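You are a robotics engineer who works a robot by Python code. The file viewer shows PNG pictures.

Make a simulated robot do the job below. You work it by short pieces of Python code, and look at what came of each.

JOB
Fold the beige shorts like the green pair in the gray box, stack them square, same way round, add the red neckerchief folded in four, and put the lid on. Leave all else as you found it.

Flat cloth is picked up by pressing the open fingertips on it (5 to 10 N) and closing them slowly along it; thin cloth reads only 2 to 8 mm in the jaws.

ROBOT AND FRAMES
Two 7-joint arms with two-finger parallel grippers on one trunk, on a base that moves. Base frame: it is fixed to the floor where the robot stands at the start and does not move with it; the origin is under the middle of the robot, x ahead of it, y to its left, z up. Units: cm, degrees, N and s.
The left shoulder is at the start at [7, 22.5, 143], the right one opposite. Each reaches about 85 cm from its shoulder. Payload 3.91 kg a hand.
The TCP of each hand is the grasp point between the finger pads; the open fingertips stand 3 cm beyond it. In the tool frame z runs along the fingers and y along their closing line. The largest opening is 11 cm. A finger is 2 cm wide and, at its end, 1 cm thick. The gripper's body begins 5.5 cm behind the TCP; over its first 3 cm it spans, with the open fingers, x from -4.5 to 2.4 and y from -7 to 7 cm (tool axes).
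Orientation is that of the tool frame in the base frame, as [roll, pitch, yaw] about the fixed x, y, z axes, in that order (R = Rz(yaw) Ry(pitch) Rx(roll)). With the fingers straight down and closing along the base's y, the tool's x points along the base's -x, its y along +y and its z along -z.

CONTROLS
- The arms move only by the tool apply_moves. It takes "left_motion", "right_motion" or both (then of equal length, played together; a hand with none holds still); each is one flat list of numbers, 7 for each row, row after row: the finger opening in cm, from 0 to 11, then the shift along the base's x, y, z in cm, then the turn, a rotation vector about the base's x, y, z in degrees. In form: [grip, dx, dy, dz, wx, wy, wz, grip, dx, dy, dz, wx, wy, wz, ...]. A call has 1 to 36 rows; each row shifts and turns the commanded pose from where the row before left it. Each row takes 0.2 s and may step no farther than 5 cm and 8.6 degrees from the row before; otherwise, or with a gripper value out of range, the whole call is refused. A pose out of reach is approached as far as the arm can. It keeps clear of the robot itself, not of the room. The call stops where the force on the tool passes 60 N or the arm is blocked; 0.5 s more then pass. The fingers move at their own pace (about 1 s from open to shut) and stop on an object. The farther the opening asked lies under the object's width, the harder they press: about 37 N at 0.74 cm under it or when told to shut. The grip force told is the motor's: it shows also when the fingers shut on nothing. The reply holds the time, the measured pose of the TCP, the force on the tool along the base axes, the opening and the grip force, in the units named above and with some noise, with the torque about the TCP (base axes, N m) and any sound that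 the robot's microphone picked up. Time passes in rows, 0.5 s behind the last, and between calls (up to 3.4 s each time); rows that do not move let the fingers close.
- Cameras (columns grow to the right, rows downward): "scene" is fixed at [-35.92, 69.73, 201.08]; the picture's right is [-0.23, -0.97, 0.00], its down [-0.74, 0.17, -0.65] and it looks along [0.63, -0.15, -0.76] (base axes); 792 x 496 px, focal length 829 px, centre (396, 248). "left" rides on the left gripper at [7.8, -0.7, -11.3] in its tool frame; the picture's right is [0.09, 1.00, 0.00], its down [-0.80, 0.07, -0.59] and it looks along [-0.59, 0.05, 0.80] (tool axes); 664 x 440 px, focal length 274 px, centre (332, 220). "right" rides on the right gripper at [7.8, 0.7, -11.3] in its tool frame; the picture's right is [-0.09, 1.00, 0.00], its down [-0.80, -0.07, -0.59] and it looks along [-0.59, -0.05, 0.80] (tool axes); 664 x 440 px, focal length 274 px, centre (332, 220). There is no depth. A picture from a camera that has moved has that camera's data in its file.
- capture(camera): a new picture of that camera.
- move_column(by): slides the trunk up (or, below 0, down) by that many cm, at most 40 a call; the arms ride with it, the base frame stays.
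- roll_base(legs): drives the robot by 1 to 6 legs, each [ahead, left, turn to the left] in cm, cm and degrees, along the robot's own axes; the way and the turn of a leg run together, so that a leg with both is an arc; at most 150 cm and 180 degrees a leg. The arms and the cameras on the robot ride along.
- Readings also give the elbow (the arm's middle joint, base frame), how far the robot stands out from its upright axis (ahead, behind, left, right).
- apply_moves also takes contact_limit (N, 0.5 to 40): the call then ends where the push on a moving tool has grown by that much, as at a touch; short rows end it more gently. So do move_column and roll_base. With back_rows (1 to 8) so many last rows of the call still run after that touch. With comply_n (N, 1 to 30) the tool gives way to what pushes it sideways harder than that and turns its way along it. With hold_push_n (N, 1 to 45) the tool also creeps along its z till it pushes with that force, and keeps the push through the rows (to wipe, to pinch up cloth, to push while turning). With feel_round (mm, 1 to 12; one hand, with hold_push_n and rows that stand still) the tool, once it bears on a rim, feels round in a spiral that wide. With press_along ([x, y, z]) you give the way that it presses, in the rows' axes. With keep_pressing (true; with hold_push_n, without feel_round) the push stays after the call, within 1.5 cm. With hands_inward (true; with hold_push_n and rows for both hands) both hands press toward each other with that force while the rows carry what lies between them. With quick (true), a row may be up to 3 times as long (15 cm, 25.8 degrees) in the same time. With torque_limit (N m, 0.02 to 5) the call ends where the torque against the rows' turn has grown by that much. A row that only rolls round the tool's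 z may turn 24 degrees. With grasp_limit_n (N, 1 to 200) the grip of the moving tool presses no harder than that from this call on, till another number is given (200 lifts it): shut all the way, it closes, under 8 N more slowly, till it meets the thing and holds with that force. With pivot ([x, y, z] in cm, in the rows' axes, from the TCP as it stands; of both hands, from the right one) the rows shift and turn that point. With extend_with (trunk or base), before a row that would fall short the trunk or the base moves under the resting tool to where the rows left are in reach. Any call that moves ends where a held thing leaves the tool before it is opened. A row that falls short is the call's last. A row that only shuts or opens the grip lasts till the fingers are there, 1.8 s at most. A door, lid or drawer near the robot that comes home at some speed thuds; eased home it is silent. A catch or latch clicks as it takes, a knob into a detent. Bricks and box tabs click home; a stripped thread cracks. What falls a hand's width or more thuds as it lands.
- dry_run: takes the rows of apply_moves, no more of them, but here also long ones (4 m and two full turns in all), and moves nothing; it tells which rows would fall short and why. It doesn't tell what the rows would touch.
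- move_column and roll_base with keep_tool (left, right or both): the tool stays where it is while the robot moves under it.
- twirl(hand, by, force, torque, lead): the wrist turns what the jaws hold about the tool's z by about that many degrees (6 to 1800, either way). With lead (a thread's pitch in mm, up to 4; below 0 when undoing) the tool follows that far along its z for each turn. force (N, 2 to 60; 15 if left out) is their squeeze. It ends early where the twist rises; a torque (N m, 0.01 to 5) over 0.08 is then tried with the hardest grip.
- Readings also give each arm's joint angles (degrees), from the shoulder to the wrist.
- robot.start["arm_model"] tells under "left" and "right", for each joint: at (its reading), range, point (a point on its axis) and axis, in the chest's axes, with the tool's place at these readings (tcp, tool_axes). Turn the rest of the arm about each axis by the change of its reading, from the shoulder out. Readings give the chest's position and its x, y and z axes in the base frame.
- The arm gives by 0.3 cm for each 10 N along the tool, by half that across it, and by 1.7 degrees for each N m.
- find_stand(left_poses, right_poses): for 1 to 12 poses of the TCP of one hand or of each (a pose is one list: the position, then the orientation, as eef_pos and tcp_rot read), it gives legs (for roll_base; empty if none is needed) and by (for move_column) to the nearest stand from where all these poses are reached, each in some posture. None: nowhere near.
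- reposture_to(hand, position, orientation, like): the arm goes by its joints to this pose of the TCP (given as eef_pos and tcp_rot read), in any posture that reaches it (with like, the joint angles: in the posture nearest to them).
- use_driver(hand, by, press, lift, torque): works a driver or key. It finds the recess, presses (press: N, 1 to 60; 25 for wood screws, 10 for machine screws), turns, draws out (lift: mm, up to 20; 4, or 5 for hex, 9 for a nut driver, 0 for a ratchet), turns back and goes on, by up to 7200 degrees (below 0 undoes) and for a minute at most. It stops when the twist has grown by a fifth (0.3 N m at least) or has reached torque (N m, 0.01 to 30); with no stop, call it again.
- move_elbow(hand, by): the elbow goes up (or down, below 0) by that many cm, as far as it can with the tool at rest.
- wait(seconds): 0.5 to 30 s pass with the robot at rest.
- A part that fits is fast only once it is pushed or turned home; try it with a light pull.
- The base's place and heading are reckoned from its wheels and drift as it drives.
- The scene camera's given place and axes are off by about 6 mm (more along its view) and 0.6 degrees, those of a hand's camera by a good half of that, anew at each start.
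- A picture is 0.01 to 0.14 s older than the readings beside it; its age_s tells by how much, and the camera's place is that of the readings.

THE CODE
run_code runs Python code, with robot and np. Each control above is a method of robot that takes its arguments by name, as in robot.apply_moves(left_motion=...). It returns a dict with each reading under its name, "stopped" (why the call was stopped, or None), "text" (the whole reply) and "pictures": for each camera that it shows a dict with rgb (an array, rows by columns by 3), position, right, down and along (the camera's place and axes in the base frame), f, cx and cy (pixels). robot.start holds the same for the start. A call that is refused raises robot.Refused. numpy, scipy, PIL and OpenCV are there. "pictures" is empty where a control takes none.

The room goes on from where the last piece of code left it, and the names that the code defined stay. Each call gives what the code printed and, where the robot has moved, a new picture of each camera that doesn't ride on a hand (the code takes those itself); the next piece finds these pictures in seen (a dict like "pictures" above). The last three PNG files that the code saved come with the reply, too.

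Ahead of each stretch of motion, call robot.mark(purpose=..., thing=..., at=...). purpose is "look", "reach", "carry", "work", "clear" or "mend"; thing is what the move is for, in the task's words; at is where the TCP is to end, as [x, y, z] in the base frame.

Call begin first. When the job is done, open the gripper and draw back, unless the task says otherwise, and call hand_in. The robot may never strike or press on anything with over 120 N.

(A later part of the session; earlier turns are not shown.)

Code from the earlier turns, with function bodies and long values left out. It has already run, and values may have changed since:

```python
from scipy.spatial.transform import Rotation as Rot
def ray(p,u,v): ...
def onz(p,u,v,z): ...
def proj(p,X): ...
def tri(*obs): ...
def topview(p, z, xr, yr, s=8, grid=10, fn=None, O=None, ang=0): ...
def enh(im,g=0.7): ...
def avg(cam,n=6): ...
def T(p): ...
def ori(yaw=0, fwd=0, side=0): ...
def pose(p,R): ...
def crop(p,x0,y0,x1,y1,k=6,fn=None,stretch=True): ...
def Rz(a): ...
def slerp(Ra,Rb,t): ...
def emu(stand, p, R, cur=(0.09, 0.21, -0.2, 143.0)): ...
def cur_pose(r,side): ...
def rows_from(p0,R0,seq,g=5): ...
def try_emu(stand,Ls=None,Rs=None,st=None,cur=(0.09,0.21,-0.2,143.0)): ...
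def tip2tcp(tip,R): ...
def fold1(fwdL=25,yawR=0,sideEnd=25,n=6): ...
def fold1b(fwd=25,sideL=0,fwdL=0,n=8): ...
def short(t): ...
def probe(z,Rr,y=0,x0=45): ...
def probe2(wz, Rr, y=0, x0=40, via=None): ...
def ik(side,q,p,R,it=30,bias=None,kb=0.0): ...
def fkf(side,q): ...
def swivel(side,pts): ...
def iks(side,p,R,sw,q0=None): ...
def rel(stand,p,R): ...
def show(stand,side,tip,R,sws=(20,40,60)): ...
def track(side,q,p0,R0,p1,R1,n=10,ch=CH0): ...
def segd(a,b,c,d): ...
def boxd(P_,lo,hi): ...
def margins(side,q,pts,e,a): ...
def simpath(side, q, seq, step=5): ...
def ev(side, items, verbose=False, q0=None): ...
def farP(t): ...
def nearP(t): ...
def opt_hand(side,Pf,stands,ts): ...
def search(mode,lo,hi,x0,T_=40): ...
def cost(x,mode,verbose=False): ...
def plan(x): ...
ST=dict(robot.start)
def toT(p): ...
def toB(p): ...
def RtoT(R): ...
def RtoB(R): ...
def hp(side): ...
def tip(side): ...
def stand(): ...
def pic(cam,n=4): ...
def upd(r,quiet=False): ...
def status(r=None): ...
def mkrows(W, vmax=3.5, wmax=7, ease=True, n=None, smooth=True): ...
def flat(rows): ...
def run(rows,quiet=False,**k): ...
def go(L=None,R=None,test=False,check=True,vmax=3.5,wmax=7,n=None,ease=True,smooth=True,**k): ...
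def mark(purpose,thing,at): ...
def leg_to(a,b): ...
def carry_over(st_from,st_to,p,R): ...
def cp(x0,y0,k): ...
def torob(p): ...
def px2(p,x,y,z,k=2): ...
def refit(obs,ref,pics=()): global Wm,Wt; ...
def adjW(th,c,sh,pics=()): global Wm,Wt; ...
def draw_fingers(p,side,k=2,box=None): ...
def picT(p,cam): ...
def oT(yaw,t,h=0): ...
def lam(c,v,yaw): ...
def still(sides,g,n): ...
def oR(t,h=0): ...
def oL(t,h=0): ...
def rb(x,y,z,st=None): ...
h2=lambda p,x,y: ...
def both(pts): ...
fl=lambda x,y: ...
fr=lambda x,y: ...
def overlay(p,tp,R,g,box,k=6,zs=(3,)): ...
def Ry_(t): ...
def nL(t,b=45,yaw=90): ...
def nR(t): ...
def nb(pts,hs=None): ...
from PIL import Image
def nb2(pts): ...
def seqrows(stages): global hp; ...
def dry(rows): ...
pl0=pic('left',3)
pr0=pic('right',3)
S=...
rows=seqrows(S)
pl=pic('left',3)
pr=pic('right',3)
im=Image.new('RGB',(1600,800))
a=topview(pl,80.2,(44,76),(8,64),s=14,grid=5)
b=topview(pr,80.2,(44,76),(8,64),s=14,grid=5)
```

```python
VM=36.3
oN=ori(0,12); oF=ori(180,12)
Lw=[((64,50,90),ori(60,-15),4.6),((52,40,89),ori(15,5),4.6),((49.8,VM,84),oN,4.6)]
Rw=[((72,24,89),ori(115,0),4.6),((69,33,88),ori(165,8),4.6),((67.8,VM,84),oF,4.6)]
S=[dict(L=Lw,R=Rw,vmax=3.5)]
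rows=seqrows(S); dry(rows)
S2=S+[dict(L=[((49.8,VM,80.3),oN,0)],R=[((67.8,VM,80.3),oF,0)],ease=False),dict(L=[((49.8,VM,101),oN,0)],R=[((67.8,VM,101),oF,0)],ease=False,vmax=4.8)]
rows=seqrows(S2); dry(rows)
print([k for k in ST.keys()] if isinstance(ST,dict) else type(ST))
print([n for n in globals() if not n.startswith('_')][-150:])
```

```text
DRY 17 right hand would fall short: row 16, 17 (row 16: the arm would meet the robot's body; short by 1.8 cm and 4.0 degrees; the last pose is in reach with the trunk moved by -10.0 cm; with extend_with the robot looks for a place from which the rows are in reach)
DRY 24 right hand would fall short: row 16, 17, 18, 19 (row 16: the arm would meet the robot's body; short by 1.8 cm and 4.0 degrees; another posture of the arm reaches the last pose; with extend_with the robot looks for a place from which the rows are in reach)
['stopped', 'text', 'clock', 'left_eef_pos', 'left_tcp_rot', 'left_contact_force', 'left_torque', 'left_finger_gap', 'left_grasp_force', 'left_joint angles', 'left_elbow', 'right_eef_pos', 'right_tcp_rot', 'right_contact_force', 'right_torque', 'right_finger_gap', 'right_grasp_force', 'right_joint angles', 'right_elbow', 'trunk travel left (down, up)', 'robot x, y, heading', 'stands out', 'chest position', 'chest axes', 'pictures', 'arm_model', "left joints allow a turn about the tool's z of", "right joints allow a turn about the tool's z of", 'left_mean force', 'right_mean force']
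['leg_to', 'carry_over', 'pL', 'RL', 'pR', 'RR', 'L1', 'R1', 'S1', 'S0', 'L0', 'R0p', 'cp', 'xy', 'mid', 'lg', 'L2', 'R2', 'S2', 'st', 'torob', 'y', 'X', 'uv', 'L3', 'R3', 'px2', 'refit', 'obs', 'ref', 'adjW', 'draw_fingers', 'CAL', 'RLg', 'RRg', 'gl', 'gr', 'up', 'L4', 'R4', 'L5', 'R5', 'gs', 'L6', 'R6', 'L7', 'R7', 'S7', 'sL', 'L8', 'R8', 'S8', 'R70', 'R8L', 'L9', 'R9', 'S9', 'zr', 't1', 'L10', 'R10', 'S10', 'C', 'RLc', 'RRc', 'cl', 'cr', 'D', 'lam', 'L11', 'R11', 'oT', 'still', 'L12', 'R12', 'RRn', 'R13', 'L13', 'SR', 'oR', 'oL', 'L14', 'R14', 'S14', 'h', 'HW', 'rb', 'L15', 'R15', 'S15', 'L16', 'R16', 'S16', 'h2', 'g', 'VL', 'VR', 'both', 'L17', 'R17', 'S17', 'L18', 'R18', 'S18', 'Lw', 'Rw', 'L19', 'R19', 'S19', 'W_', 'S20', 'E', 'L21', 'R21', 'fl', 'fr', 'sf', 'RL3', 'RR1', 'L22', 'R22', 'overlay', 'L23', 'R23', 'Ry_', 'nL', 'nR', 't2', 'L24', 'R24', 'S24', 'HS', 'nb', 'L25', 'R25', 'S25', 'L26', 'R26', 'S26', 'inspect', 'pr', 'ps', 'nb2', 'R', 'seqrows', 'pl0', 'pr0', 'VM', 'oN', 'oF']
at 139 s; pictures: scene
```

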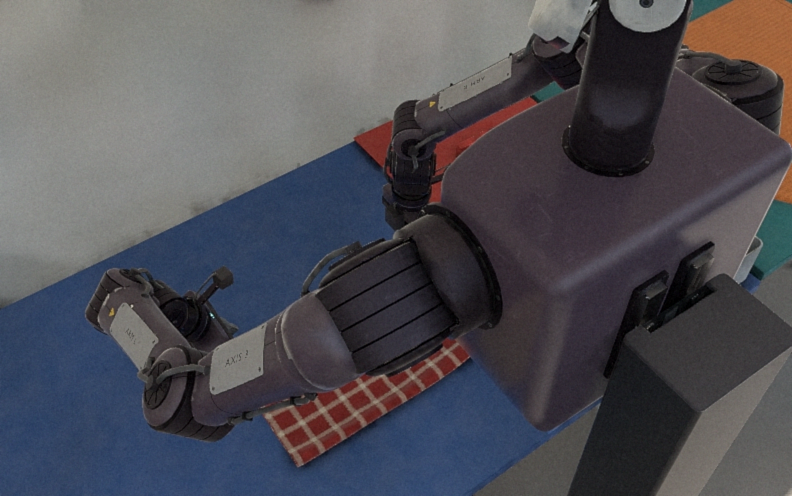

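```python
def lam_pose(ang,z,c=(58.8,VM),d=9.0,tilt=12,t=0):
    # pair of hands about centre c; ang=0: left near, right far; ang=-90: left on the left
    e=Rz(ang)@np.array([1.,0,0]); cc=np.array([c[0],c[1],z])
    return (cc-d*e,Ry_(t)@ori(ang,tilt),0),(cc+d*e,Ry_(t)@ori(ang+180,tilt),0)
def virt(Sv,W):
    s0=stand()
    return [(*carry_over(Sv,s0,p,R_),g) for p,R_,g in W]
def test(Sv,lift=True):
    Lw=[((52,42,89),ori(15,5),4.6),((49.8,VM,84),oN,4.6),((49.8,VM,80.2),oN,4.6)]
    Rw=[((69,31,88),ori(165,8),4.6),((67.8,VM,84),oF,4.6),((67.8,VM,80.2),oF,4.6)]
    if lift:
        for a,z,t in ((0,92,0),(-15,102,3),(-50,108,10),(-90,112,20)):
            l,r_=lam_pose(a,z,t=t); Lw.append(l); Rw.append(r_)
    rows=seqrows([dict(L=virt(Sv,Lw),R=virt(Sv,Rw),vmax=4.8,wmax=8.3,ease=False)])
    print(Sv,end=' '); dry(rows)
for Sv in ((20.6,31.8,-0.7,133),(20.6,31.8,-0.7,138),(20.6,31.8,7,143),(20.6,37,0,143),(20.6,40,0,143),(17,37,0,138),(20.6,31.8,7,138),(20,28,20,143),(22,24,30,143)):
    test(Sv)
```

```text
(20.6, 31.8, -0.7, 133) DRY 34 left hand would fall short: row 5, 7, 10, 12, 20, 21 (row 5: joint 5, 7 at its end (1 is at the shoulder); short by 0.9 cm and 2.0 degrees; another posture of the arm reaches the last pose; with extend_with the robot looks for a place from which the rows are in reach)
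(20.6, 31.8, -0.7, 138) DRY 34 left hand would fall short: row 22, 23, 24, 25, 26, 27, 28, 29, 30, 34 (row 22: the arm would meet the robot's body; short by 2.5 cm and 4.0 degrees; another posture of the arm reaches the last pose; with extend_with the robot looks for a place from which the rows are in reach)
right hand would fall short: row 15, 16 (row 15: the arm would meet the robot's body; short by 0.5 cm and 1.0 degrees; another posture of the arm reaches the last pose; with extend_with the robot looks for a place from which the rows are in reach)
(20.6, 31.8, 7, 143) DRY 35 right hand would fall short: row 21, 22, 23, 24, 25, 26, 27, 28, 29, 30, 31, 32, 33, 34, 35 (row 21: the arm would meet the robot's body; short by 2.4 cm and 2.0 degrees; another posture of the arm reaches the last pose; with extend_with the robot looks for a place from which the rows are in reach)
(20.6, 37, 0, 143) DRY 34 left hand would fall short: row 25, 26, 27, 28, 29, 30, 31, 32, 34 (row 25: the arm would meet the robot's body; short by 1.2 cm and 5.0 degrees; another posture of the arm reaches the last pose; with extend_with the robot looks for a place from which the rows are in reach)
(20.6, 40, 0, 143) DRY 34 left hand would fall short: row 26, 27, 28, 29, 30, 31, 32, 33, 34 (row 26: the arm would meet the robot's body; short by 1.1 cm and 5.0 degrees; another posture of the arm reaches the last pose; with extend_with the robot looks for a place from which the rows are in reach)
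(17, 37, 0, 138) DRY 34 left hand would fall short: row 12, 20, 21 (row 12: joint 5, 7 at its end (1 is at the shoulder); short by 2.3 cm and 6.0 degrees; another posture of the arm reaches the last pose; with extend_with the robot looks for a place from which the rows are in reach)
right hand would fall short: row 20, 21, 22, 23, 24, 25, 26, 27, 28, 29, 30, 31, 32, 33, 34 (row 20: the arm would meet the robot's body; short by 3.1 cm and 3.0 degrees; another posture of the arm reaches the last pose; with extend_with the robot looks for a place from which the rows are in reach)
(20.6, 31.8, 7, 138) DRY 35 left hand would fall short: row 23, 24, 25, 26, 27, 28, 29, 30, 31, 32, 33 (row 23: the arm would meet the robot's body; short by 1.6 cm and 3.0 degrees; another posture of the arm reaches the last pose; with extend_with the robot looks for a place from which the rows are in reach)
(20, 28, 20, 143) DRY 35 every row is in reach
(22, 24, 30, 143) DRY 37 every row is in reach
at 139 s; pictures: scene
```

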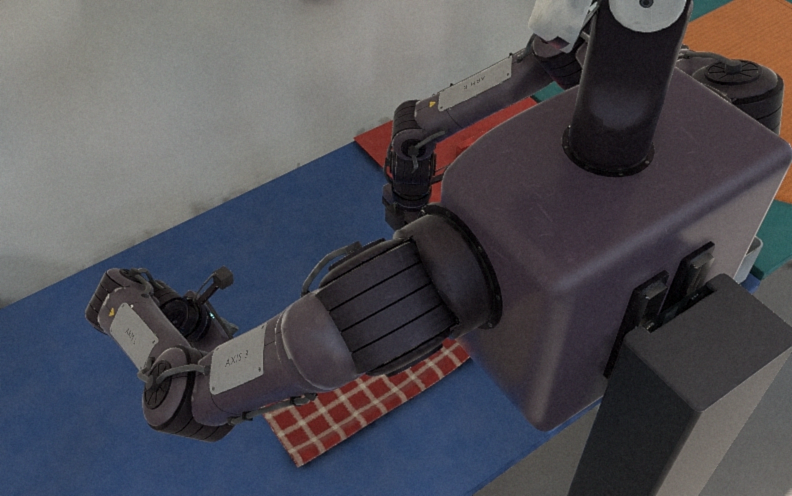

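```python
Sv=(20.5,26,25,143)
test(Sv)
for s in ('left','right'): print(carry_over(stand(),Sv,tip(s),hp(s)[1])[0].round(1))
print(ST['stands out'])
lg=leg_to(stand(),Sv); print(lg)
mark('reach','red neckerchief',(67.8,VM,87))
r=robot.roll_base(legs=[lg]); upd(r)
pl=pic('left',4); pr=pic('right',4)
im=Image.new('RGB',(1328,440)); im.paste(Image.fromarray(pl['rgb']),(0,0)); im.paste(Image.fromarray(pr['rgb']),(664,0)); im.save('st.png')
a=topview(pl,80.2,(42,76),(8,64),s=14,grid=5); b=topview(pr,80.2,(42,76),(8,64),s=14,grid=5)
Image.fromarray(np.hstack([a,b])).save('tv.png')
```

```text
(20.5, 26, 25, 143) DRY 36 every row is in reach
[56.7 68.  85.7]
[73.  36.4 85.1]
[58.0, 26.0, 46.0, 36.0]
[-1.35, -5.68, 25.67]
t 140.5 stopped: None stand [ 20.8  25.6  23.8 142.9]
  left tip [57.29 67.24 85.55] F [-2.   1.5  0.4] gap 3.96 gf 0.1 q [32, 33, -37, 49, -68, -10, 165]
  right tip [73.05 35.38 84.96] F [0.2 0.5 0.6] gap 3.84 gf 0.0 q [72, 13, -123, 59, -48, 1, 51]
at 140 s; pictures: scene, st.png, tv.png
```

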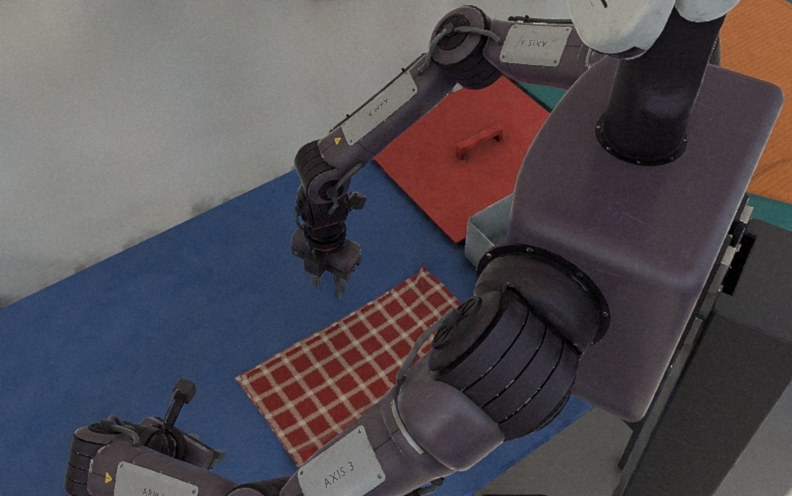

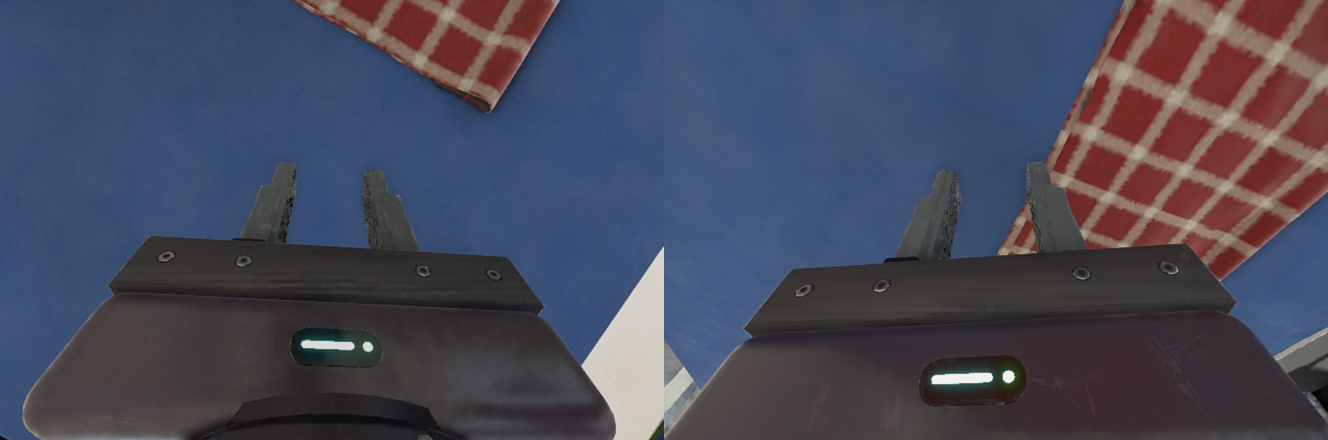

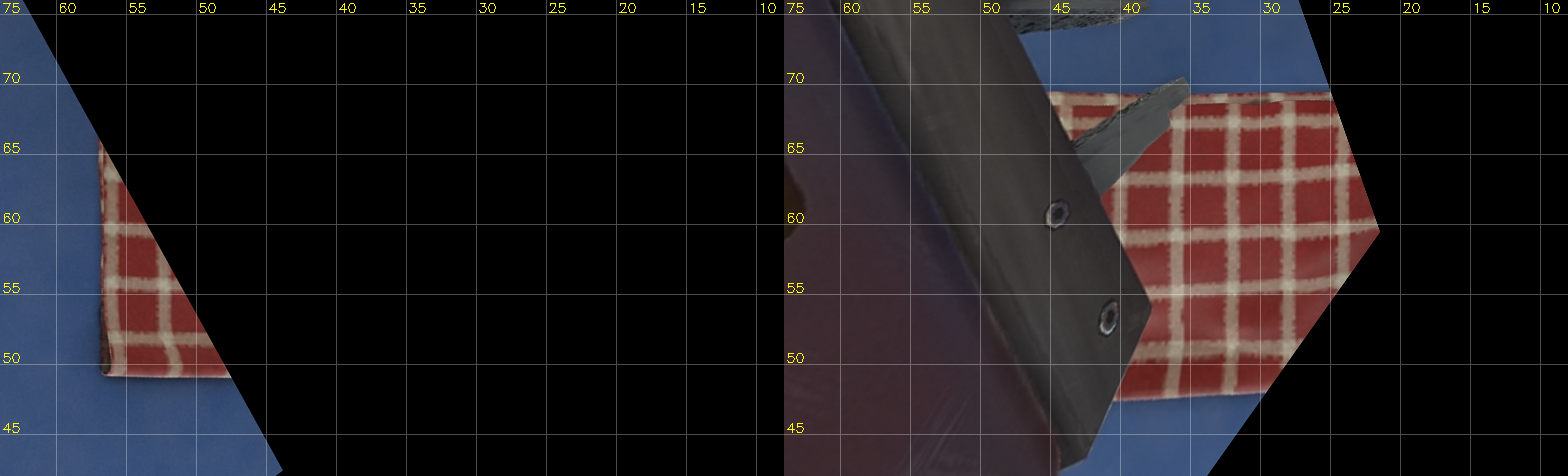

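```python
S27=pic('scene',6); L27,R27=pl,pr
VM=35.8
Lw=[((53,53,89),ori(60,-10),4.6),((50,40,87.5),ori(12,8),4.6),((49.6,VM,84),oN,4.6)]
Rw=[((71,35.5,86),ori(145,3),4.6),((68.5,35.8,85.5),ori(173,10),4.6),((67.9,VM,83.2),oF,4.6)]
S=[dict(L=Lw,R=Rw,vmax=3.5)]
rows=seqrows(S); dry(rows)
Lw2=[((49.6,VM,80.2),oN,4.6)];Rw2=[((67.9,VM,80.2),oF,4.6)]
for a,z,t in ((0,92,0),(-10,102,3),(-40,108,10),(-66,112,20)):
    l,r_=lam_pose(a,z,t=t); Lw2.append(l); Rw2.append(r_)
dry(seqrows([dict(L=Lw+Lw2,R=Rw+Rw2,vmax=4.8,wmax=8.3,ease=False)]))
```

```text
DRY 20 every row is in reach
DRY 35 every row is in reach
at 140 s; pictures: scene
```

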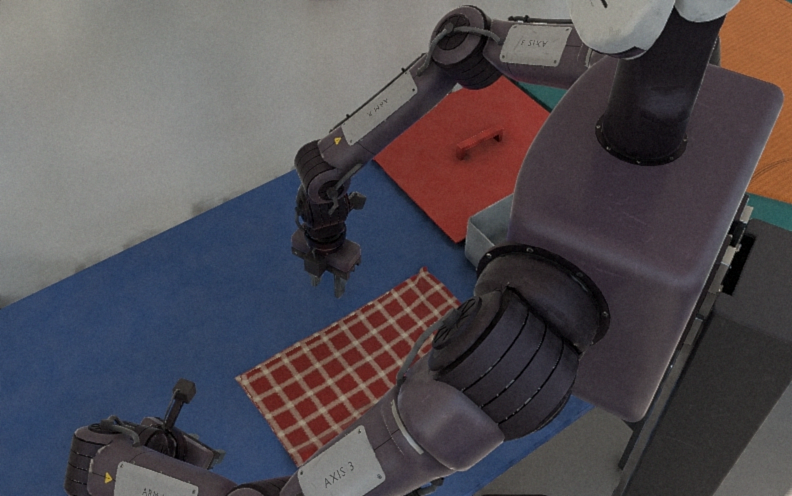

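```python
mark('reach','red neckerchief',(68.5,VM,86.1))
r=run(rows)
pl=pic('left',5); pr=pic('right',5)
im=Image.new('RGB',(1328,440)); im.paste(Image.fromarray(pl['rgb']),(0,0)); im.paste(Image.fromarray(pr['rgb']),(664,0)); im.save('st.png')
a=topview(pl,80.2,(42,76),(12,62),s=16,grid=5); b=topview(pr,80.2,(42,76),(12,62),s=16,grid=5)
Image.fromarray(np.hstack([a,b])).save('tv.png')
a=overlay(pl,(49.6,VM,80.4),oN,4.6,(250,100,420,230),5); b=overlay(pr,(67.9,VM,80.3),oF,4.6,(250,100,420,230),5)
Image.fromarray(np.hstack([a,b])).save('cr.png')
```

```text
t 145.5 stopped: None stand [ 20.8  25.6  23.8 142.9]
  left tip [49.62 35.77 83.89] F [-0.7  0.6  0.9] gap 4.68 gf 0.1 q [40, 18, -96, 90, -48, -54, 117]
  right tip [67.93 35.77 83.23] F [-0.2 -0.2 -0.1] gap 4.54 gf 0.0 q [69, 8, -126, 50, -51, 18, -15]
   ["left joints allow a turn about the tool's z of: [340.0, -200.0]", "right joints allow a turn about the tool's z of: [320.0, -170.0]"]
at 146 s; pictures: scene, st.png, tv.png, cr.png
```

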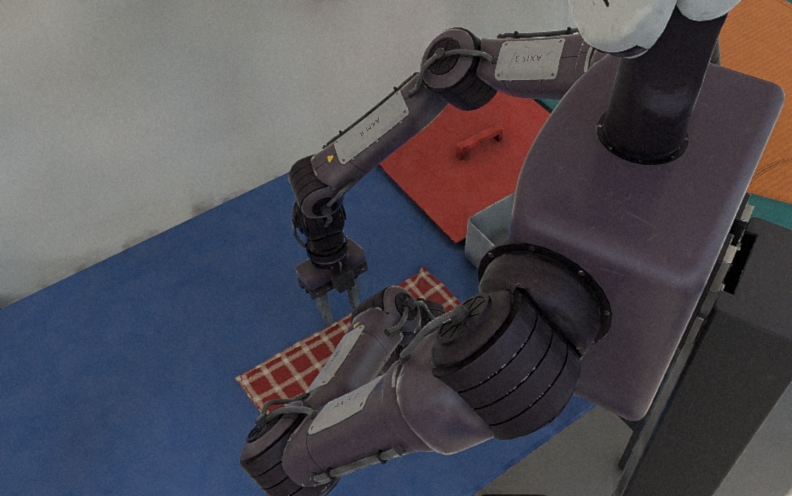

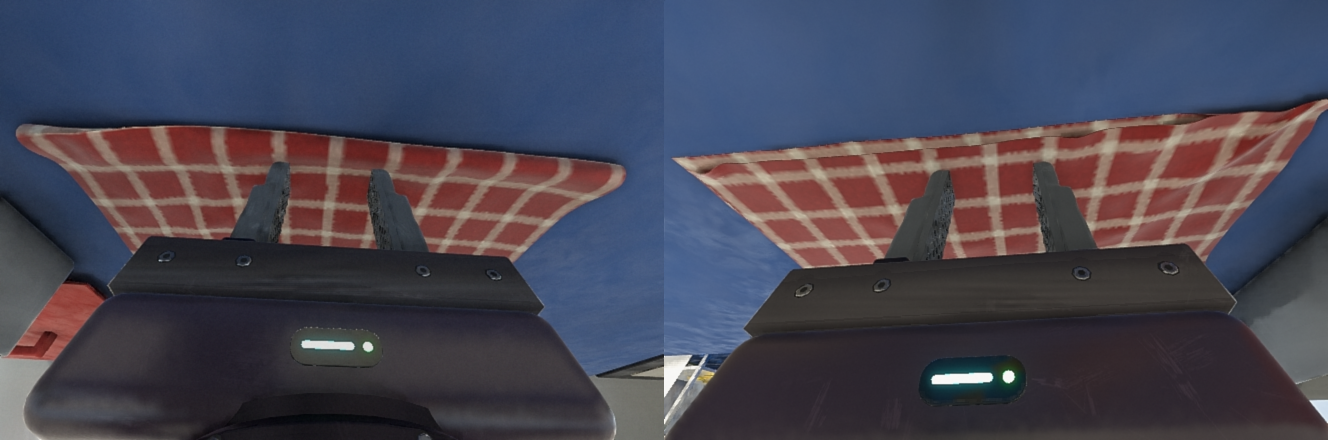

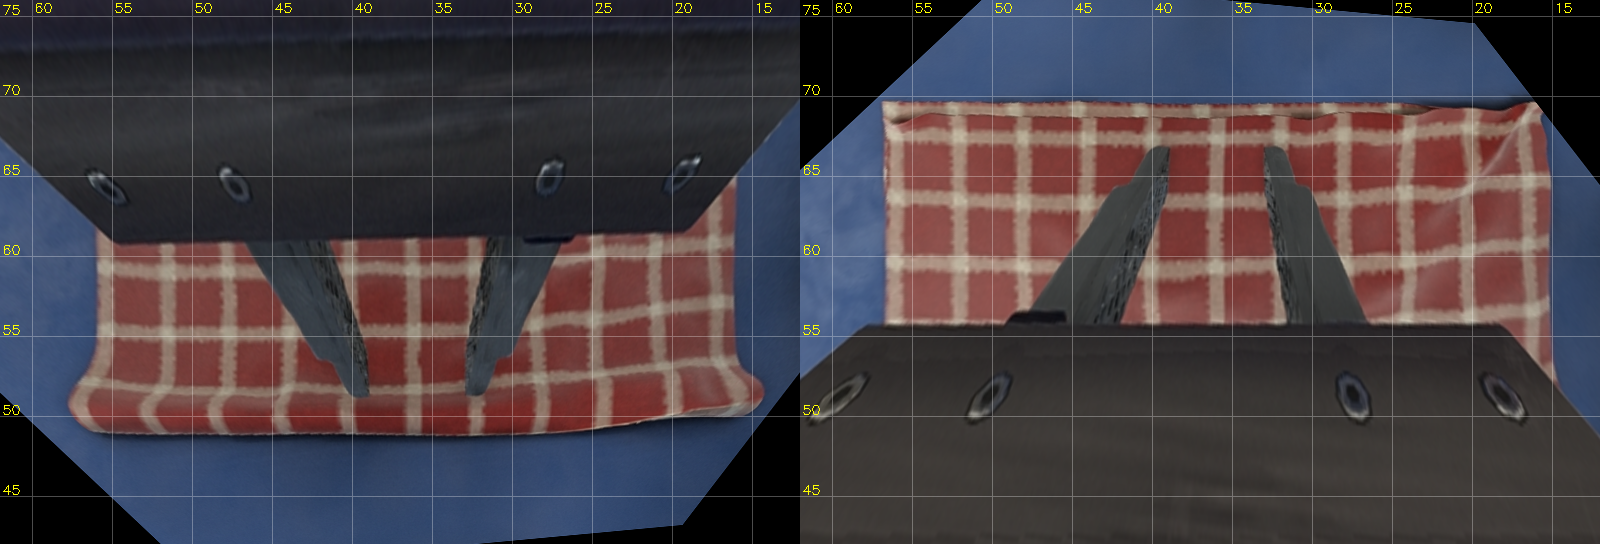

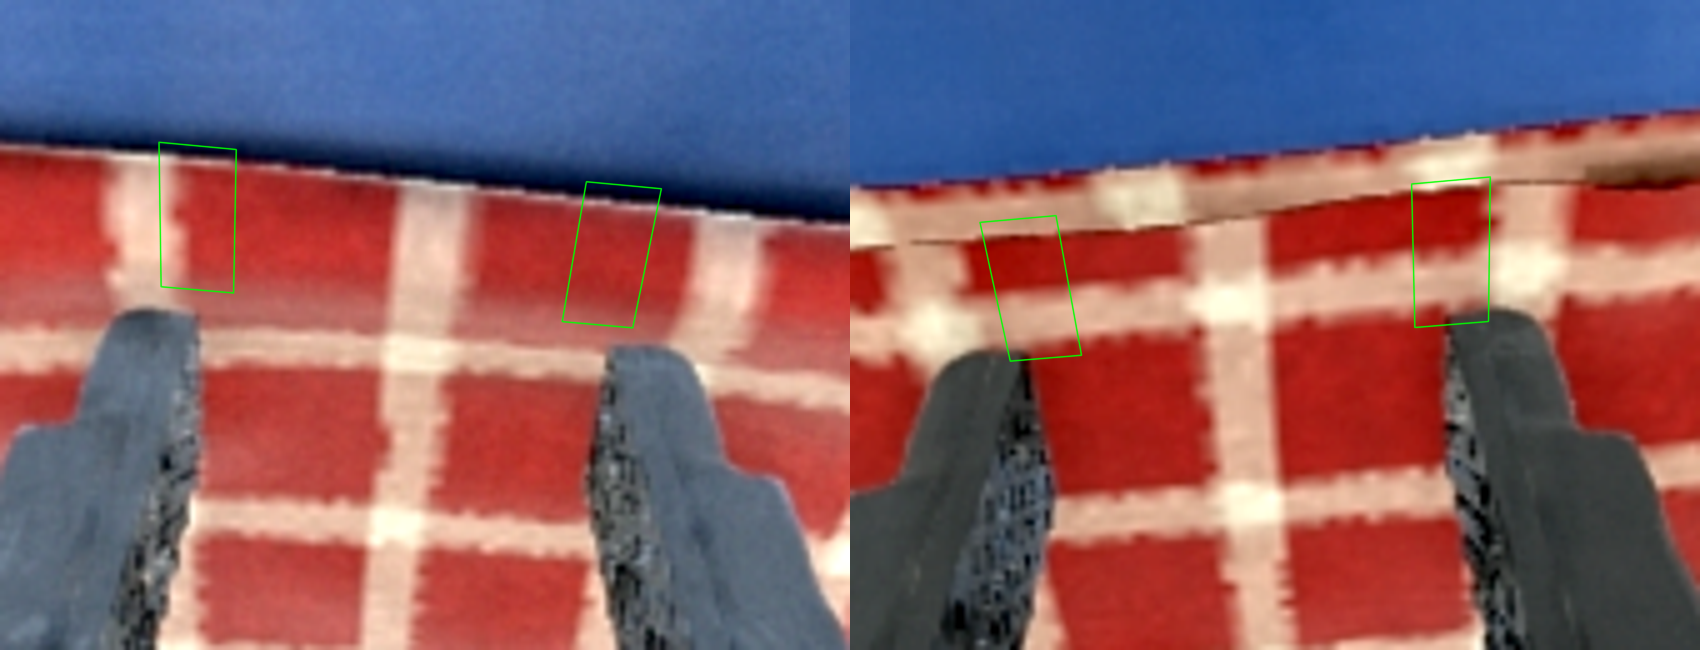

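```python
VM=35.95
oF=ori(180,16)
mark('reach','red neckerchief',(69.4,VM,83.6))
r=go(L=[((49.7,VM,80.85),oN,4.6)],R=[((68.55,VM,80.75),oF,4.6)],vmax=1.5)
pl=pic('left',5); pr=pic('right',5)
a=overlay(pl,tip('left')-[0,0,0.35],oN,4.6,(250,110,420,230),5); b=overlay(pr,tip('right')-[0.08,0,0.33],oF,4.6,(250,110,420,230),5)
Image.fromarray(np.hstack([a,b])).save('cr.png')
```

```text
t 148.3 stopped: None stand [ 20.8  25.6  23.8 142.9]
  left tip [49.64 36.06 80.86] F [-0.7 -0.6  0.1] gap 4.37 gf 0.0 q [39, 17, -99, 85, -41, -51, 112]
  right tip [68.53 35.97 80.83] F [-0.1  0.9  0.1] gap 4.54 gf 0.0 q [63, -2, -132, 28, -50, 33, -20]
   ["left joints allow a turn about the tool's z of: [330.0, -190.0]", "right joints allow a turn about the tool's z of: [200.0, -160.0]"]
at 148 s; pictures: scene, cr.png
```

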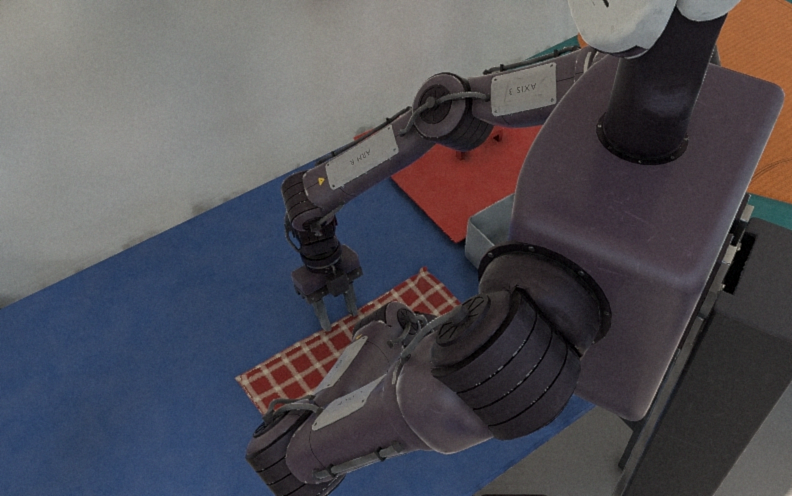

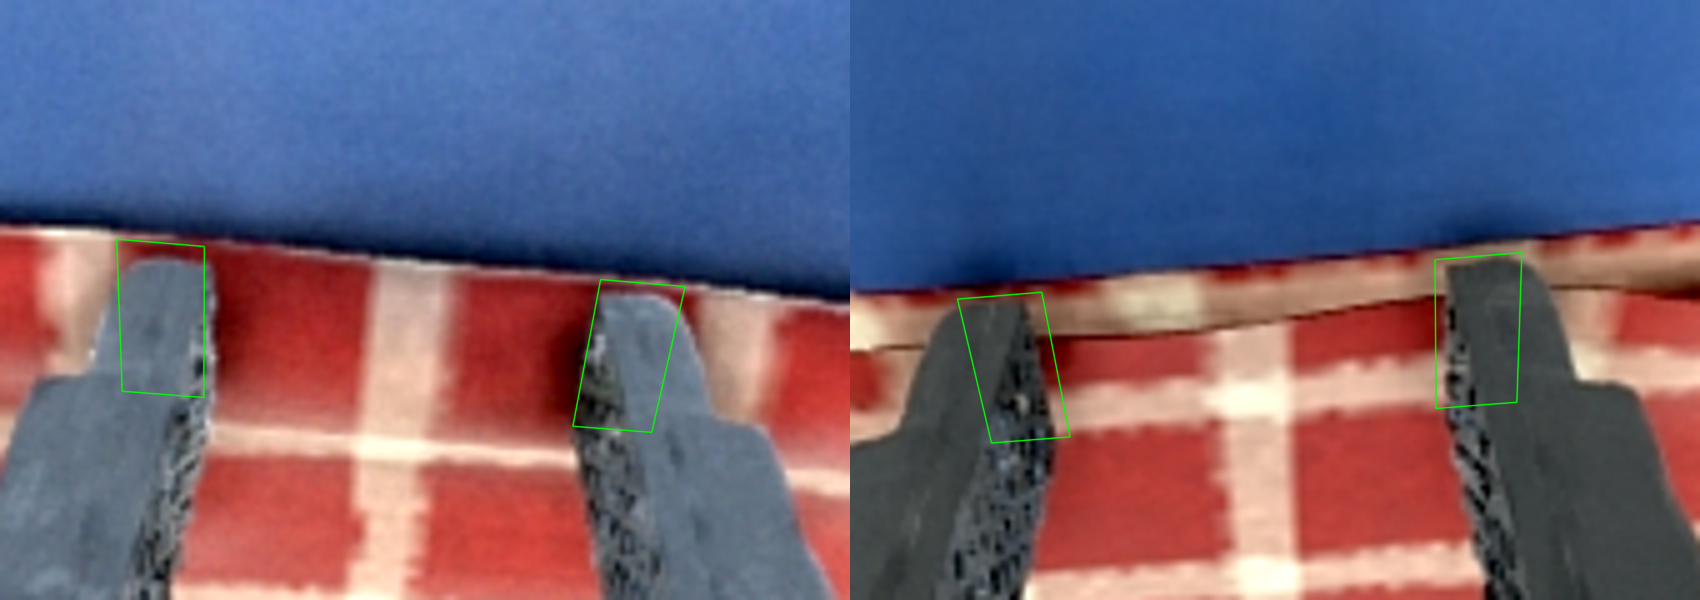

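```python
def pinchrows(d0,g0,steps):
    return [[g0,*RtoB(np.array(d0,float)),0,0,0]]+[[g0,0,0,0,0,0,0] for _ in range(4)]+[[g,0,0,0,0,0,0] for g in steps]
steps=[3.8,3.0,2.2,1.3,0,0]
rows={'left':pinchrows((0.3,-0.08,-0.35),4.5,steps),'right':pinchrows((-0.03,0,-0.35),4.55,steps)}
dry({'left':[[4.5,0,0,-0.9,0,0,0]],'right':[[4.5,*RtoB(np.array([-0.1,0,-0.9])),0,0,0]]})
mark('reach','red neckerchief',(69.3,VM,83.2))
r=run(rows,hold_push_n=7)
print(r['text'][:300])
pl=pic('left',4); pr=pic('right',4)
im=Image.new('RGB',(1328,440)); im.paste(Image.fromarray(pl['rgb']),(0,0)); im.paste(Image.fromarray(pr['rgb']),(664,0)); im.save('st.png')
im=Image.new('RGB',(1700,650)); im.paste(crop(pl,250,110,420,240,5),(0,0)); im.paste(crop(pr,245,110,415,240,5),(850,0)); im.save('cr.png')
```

```text
DRY 1 every row is in reach
t 157.9 stopped: None stand [ 20.8  25.6  23.8 142.9]
  left tip [50.09 35.84 80.33] F [-1.7  0.9  6.8] gap 0.41 gf 5.3 q [39, 16, -99, 83, -39, -50, 111]
  right tip [68.56 36.05 80.34] F [-0.6  1.3  7.2] gap 0.36 gf 7.3 q [62, -4, -134, 25, -50, 34, -20]
   ["left joints allow a turn about the tool's z of: [330.0, -190.0]", "right joints allow a turn about the tool's z of: [200.0, -160.0]"]
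clock: 157.9
left_eef_pos: [32.39, 52.61, 83.26]
left_tcp_rot: [-179.8, 12.1, -157.7]
left_contact_force: [-1.9, 0.2, 6.8]
left_mean force: [-1.5, 0.41, 6.72]
left_torque: [0.0, -0.15, 0.1]
left_finger_gap: 0.41
left_grasp_force: 5.3
left_joint angles: [39.1, 16.2, -99.2, 83.1, -39.4, -50.1, 110.9]
at 158 s; pictures: scene, st.png, cr.png
```

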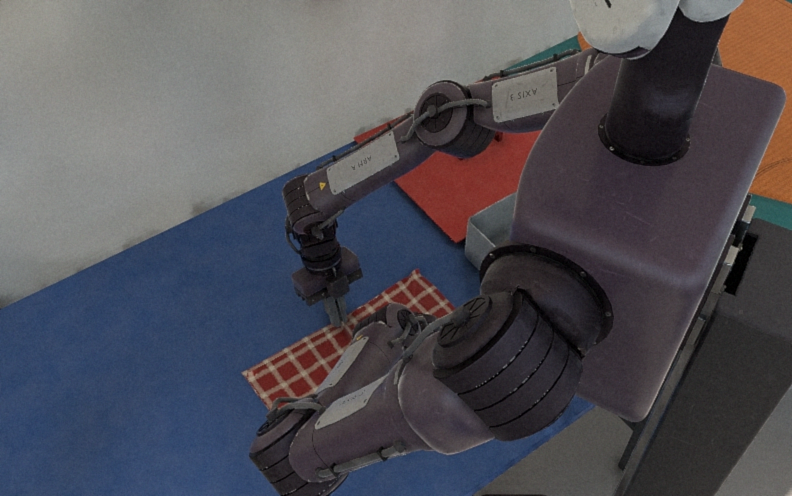

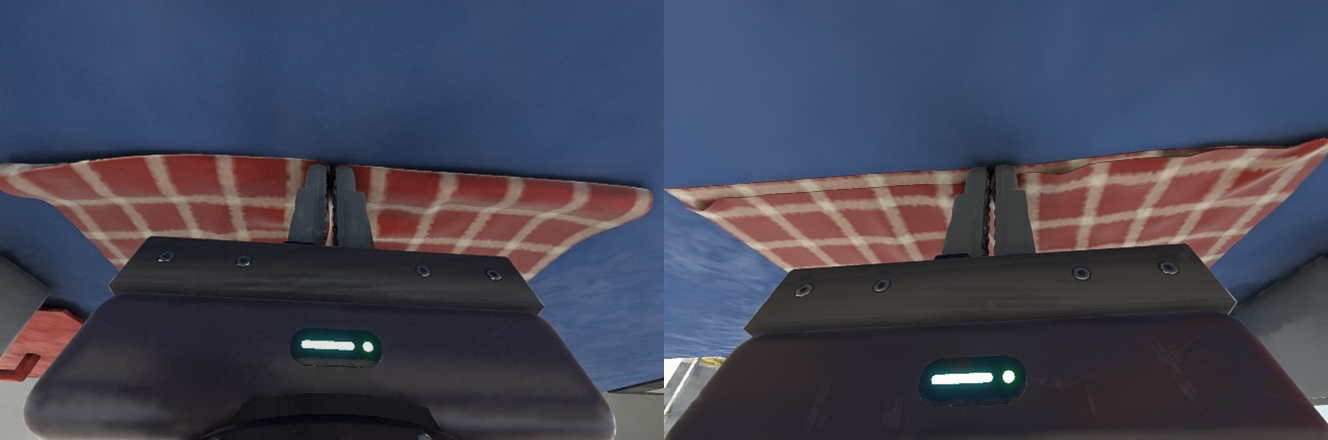

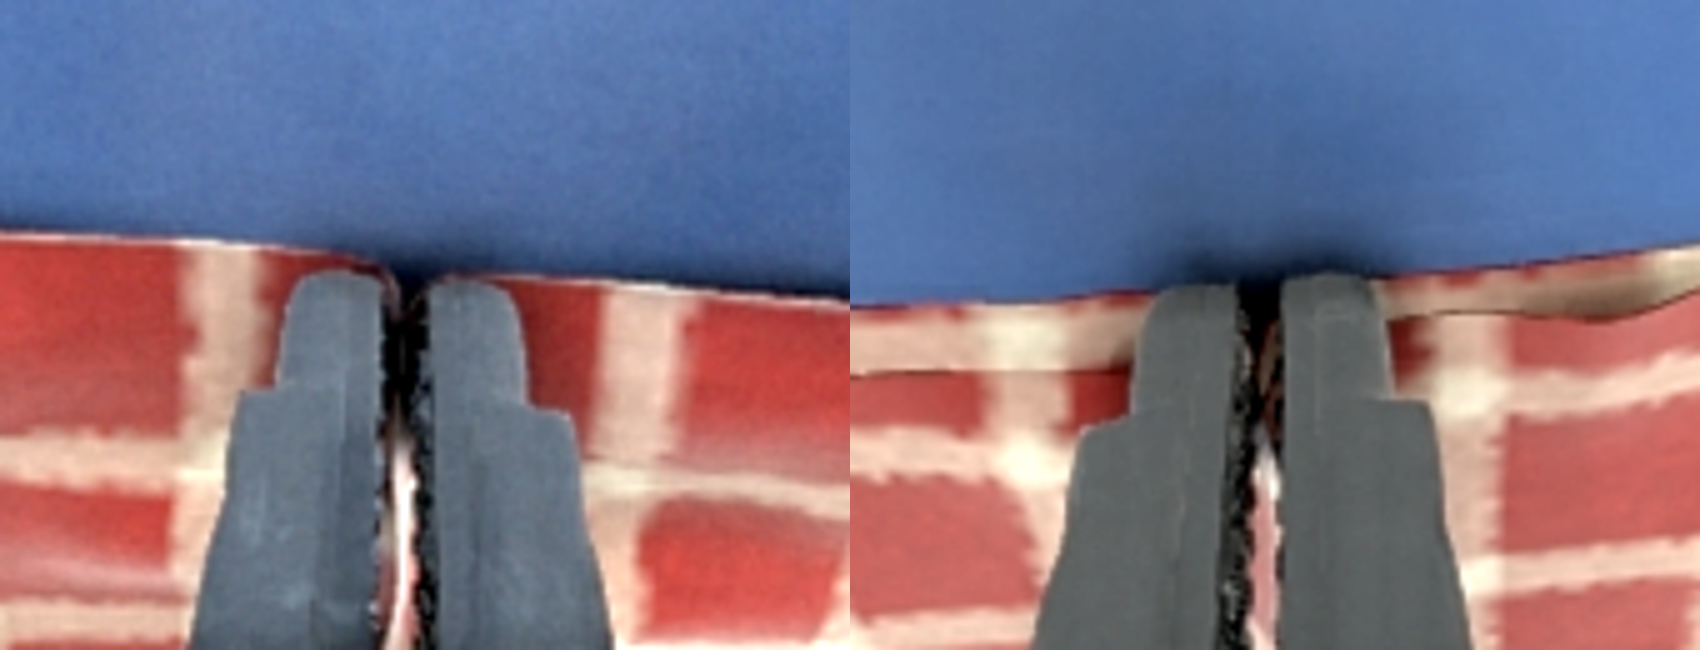

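```python
r=robot.capture(camera='left'); print({k:v for k,v in r.items() if 'gap' in k or 'grasp' in k or k=='clock'})
r=robot.wait(seconds=0.5); upd(r)
```

```text
{}
t 158.4 stopped: None stand [ 20.8  25.6  23.8 142.9]
  left tip [50.08 35.85 80.33] F [-1.7  0.8  6.7] gap 0.41 gf 5.6 q [39, 16, -99, 83, -39, -50, 111]
  right tip [68.56 36.05 80.34] F [-0.6  1.4  7.2] gap 0.36 gf 7.5 q [62, -4, -134, 25, -50, 34, -20]
at 158 s; pictures: scene
```

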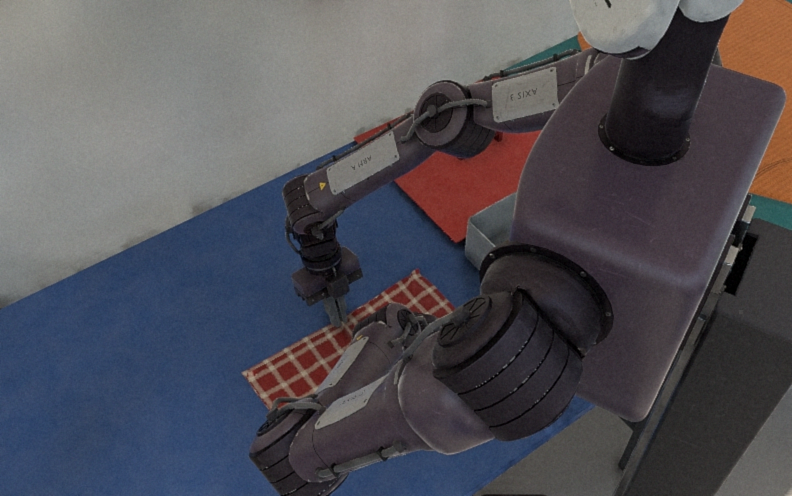

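```python
mark('reach','red neckerchief',(69.3,VM,83.2))
r=run(still(('left','right'),0,2),grasp_limit_n=30)
print(r['text'][-400:])
```

```text
t 159.1 stopped: None stand [ 20.8  25.6  23.8 142.9]
  left tip [50.08 35.88 80.33] F [-2.   0.8  9.7] gap 0.24 gf 37.4 q [39, 16, -100, 83, -39, -50, 111]
  right tip [68.57 36.01 80.34] F [-1.   1.   9.7] gap 0.24 gf 37.4 q [62, -4, -134, 25, -49, 34, -20]
   ["left joints allow a turn about the tool's z of: [330.0, -190.0]", "right joints allow a turn about the tool's z of: [200.0, -160.0]"]
: [45.81, 42.2, 127.4]
left joints allow a turn about the tool's z of: [330.0, -190.0]
right joints allow a turn about the tool's z of: [200.0, -160.0]
trunk travel left (down, up): [-92.4, 1.6]
robot x, y, heading: [9.71, 32.25, 46.1]
stands out: [61.0, 26.0, 36.0, 29.0]
chest position: [9.62, 32.31, 142.88]
chest axes: [[0.6927, 0.7212, -0.0024], [-0.7212, 0.6927, -0.0003], [0.0014, 0.002, 1.0]]
at 159 s; pictures: scene
```

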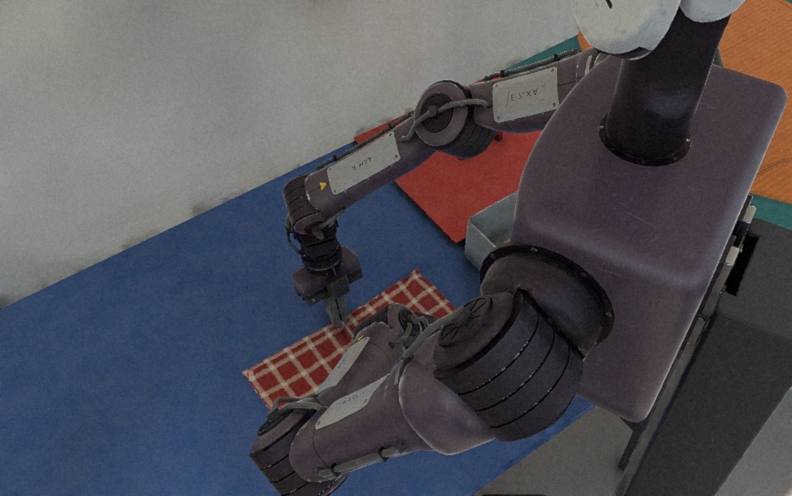

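```python
TL0,TR0=tip('left'),tip('right'); RL0_,RR0_=hp('left')[1],hp('right')[1]
C0=(TL0+TR0)/2
def pair(c,ang,t=0,h=0,shr=0.0):
    # rigid pose of both hands: centre c, turned by ang about z, then tilted t about the robot-side axis (heading h)
    M=Rz(h)@Ry_(t)@Rz(-h)@Rz(ang); c=np.array(c,float); k=1-shr/np.linalg.norm(TR0-TL0)
    return (c+M@(TL0-C0)*k,M@RL0_,0),(c+M@(TR0-C0)*k,M@RR0_,0)
def pairs(lst):
    P=[pair(*a) for a in lst]; return [p[0] for p in P],[p[1] for p in P]
Lw,Rw=pairs([((C0[0],C0[1],91),0,0,0,0.15)])
mark('work','red neckerchief',Rw[-1][0]+[0,0,3])
r=go(L=Lw,R=Rw,vmax=2.2)
pl=pic('left',4); pr=pic('right',4)
im=Image.new('RGB',(1328,440)); im.paste(Image.fromarray(pl['rgb']),(0,0)); im.paste(Image.fromarray(pr['rgb']),(664,0)); im.save('st.png')
im=Image.new('RGB',(1800,600)); im.paste(crop(pl,180,60,480,260,3),(0,0)); im.paste(crop(pr,175,60,475,260,3),(900,0)); im.save('cr.png')
```

```text
t 161.7 stopped: None stand [ 20.8  25.6  23.8 142.9]
  left tip [50.15 35.93 90.69] F [-0.7  0.6  0.5] gap 0.22 gf 36.8 q [38, 19, -83, 100, -70, -60, 129]
  right tip [68.3  35.99 90.6 ] F [ 0.6  0.2 -0.5] gap 0.24 gf 37.3 q [77, 13, -120, 60, -59, 20, -16]
   ["left joints allow a turn about the tool's z of: [350.0, -220.0]", "right joints allow a turn about the tool's z of: [210.0, -170.0]"]
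at 162 s; pictures: scene, st.png, cr.png
```

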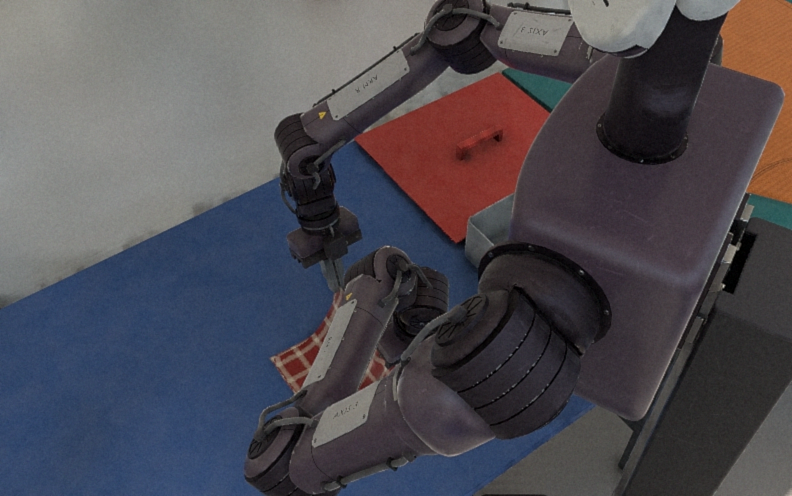

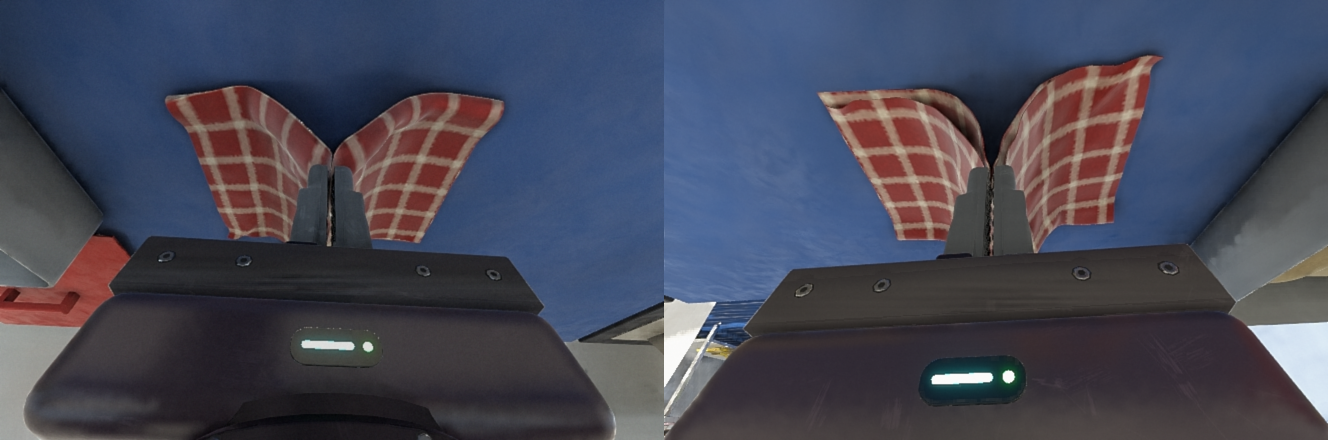

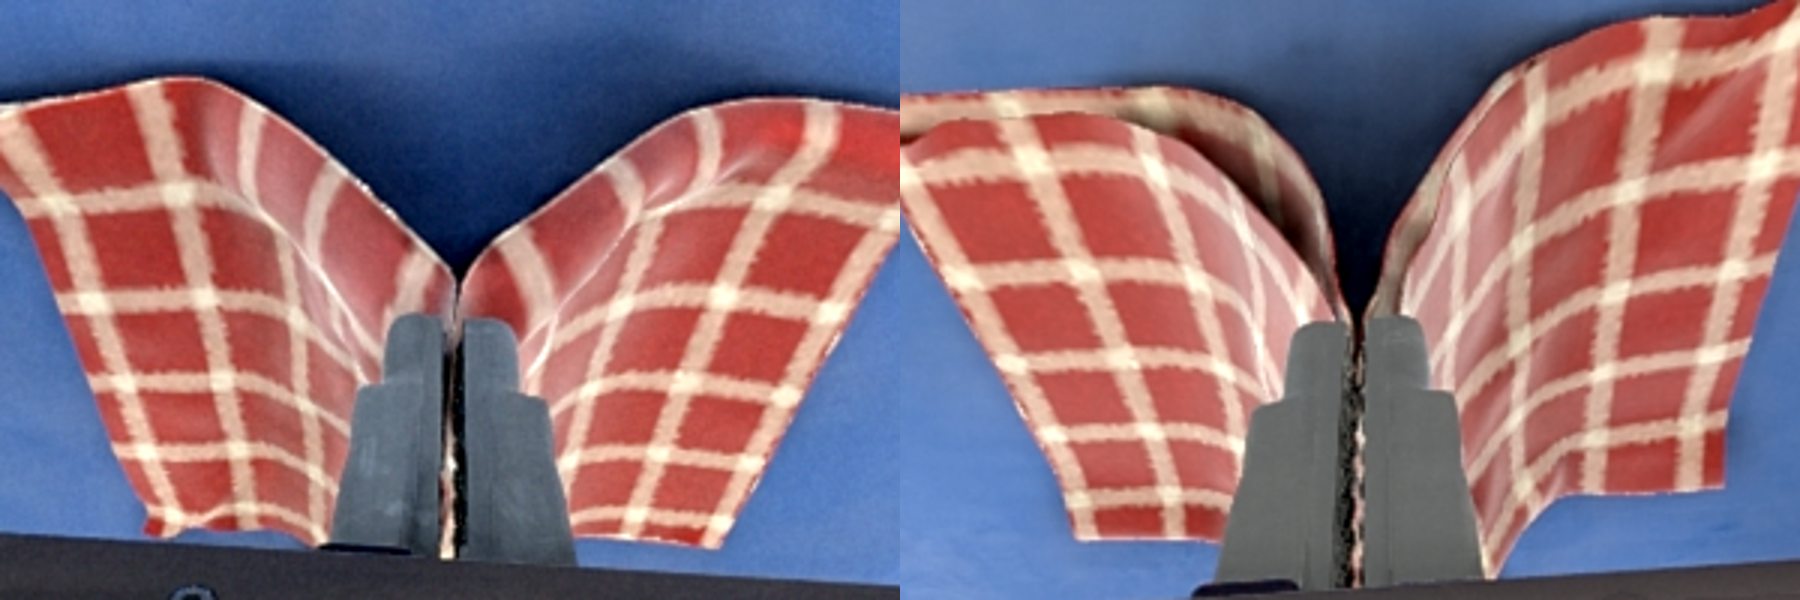

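```python
h=stand()[2]
c1=rb(43,-5,0)[:2]; c2=rb(48,-2.5,0)[:2]; c3=rb(54,0,0)[:2]
Lw,Rw=pairs([((C0[0],C0[1],99.5),0,0,h,0.15),((*c1,106),-18,5,h,0.15),((*c2,110.5),-43,14,h,0.15),((*c3,113),h-90,25,h,0.15)])
go(L=Lw,R=Rw,test=True,vmax=2.4,wmax=5)
rows=mkrows({'left':Lw,'right':Rw},2.4,5)
# check the distance between the tips along the way
def trace(rows):
    out={}
    for s in rows:
        p,R_=hp(s); T_=[]
        for row in rows[s]:
            p=p+RtoT(np.array(row[1:4])); R_=Rot.from_rotvec(RtoT(np.array(row[4:7])),degrees=True).as_matrix()@R_
            T_.append(p+3*R_[:,2])
        out[s]=np.array(T_)
    return out
if 'RtoT' not in globals():
    MB=np.array([RtoB(e) for e in np.eye(3)]).T
    RtoT=lambda x:np.array([RtoB(e) for e in np.eye(3)])@x
tr=trace(rows); print(np.linalg.norm(tr['left']-tr['right'],axis=1).round(2), np.linalg.norm(tip('left')-tip('right')))
print(tr['left'][-1],Lw[-1][0])
```

```text
DRY 20 rows: every row is in reach
[18.15 18.16 18.21 18.27 18.35 18.33 18.32 18.36 18.27 18.18 18.15 18.17
 18.24 18.35 18.42 18.43 18.4  18.36 18.33 18.33] 18.14501822964283
[ 66.40286243  55.78770604 112.96639742] [ 66.40286243  55.78770604 112.96639742]
at 162 s; pictures: scene
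```

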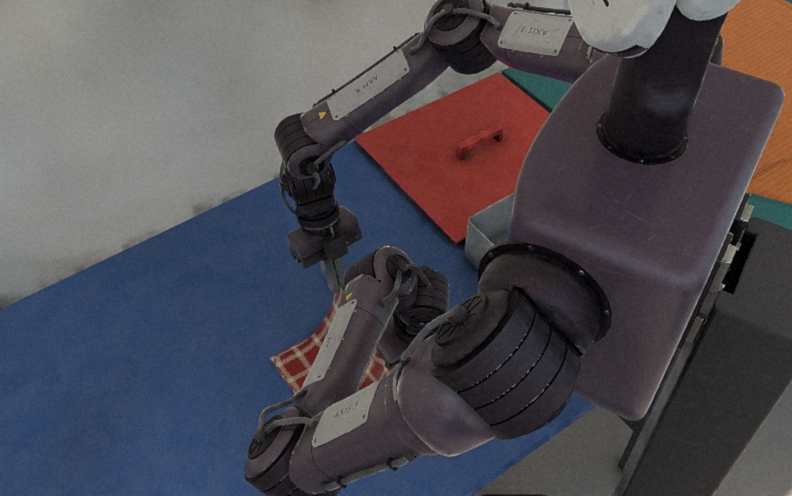

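```python
Lw,Rw=pairs([((C0[0],C0[1],99.5),0,0,h,0.4),((*c1,106),-18,5,h,0.45),((*c2,110.5),-43,14,h,0.45),((*c3,113),h-90,25,h,0.35)])
mark('carry','red neckerchief',tip2tcp(Rw[-1][0],Rw[-1][1]))
r=go(L=Lw,R=Rw,vmax=2.4,wmax=5)
pl=pic('left',4); pr=pic('right',4)
im=Image.new('RGB',(1328,440)); im.paste(Image.fromarray(pl['rgb']),(0,0)); im.paste(Image.fromarray(pr['rgb']),(664,0)); im.save('st.png')
S28=pic('scene',4)
```

```text
t 166.2 stopped: None stand [ 20.8  25.6  23.8 142.8]
  left tip [ 66.48  55.76 112.93] F [-1.7  1.1 -0.2] gap 0.22 gf 37.4 q [96, 42, -104, 109, -57, -16, 61]
  right tip [ 73.91  39.13 113.11] F [-1.6  0.4  1.3] gap 0.24 gf 37.3 q [91, 46, -98, 110, -56, -16, 55]
   ["left joints allow a turn about the tool's z of: [250.0, -120.0]", "right joints allow a turn about the tool's z of: [120.0, -240.0]"]
at 167 s; pictures: scene, st.png
```

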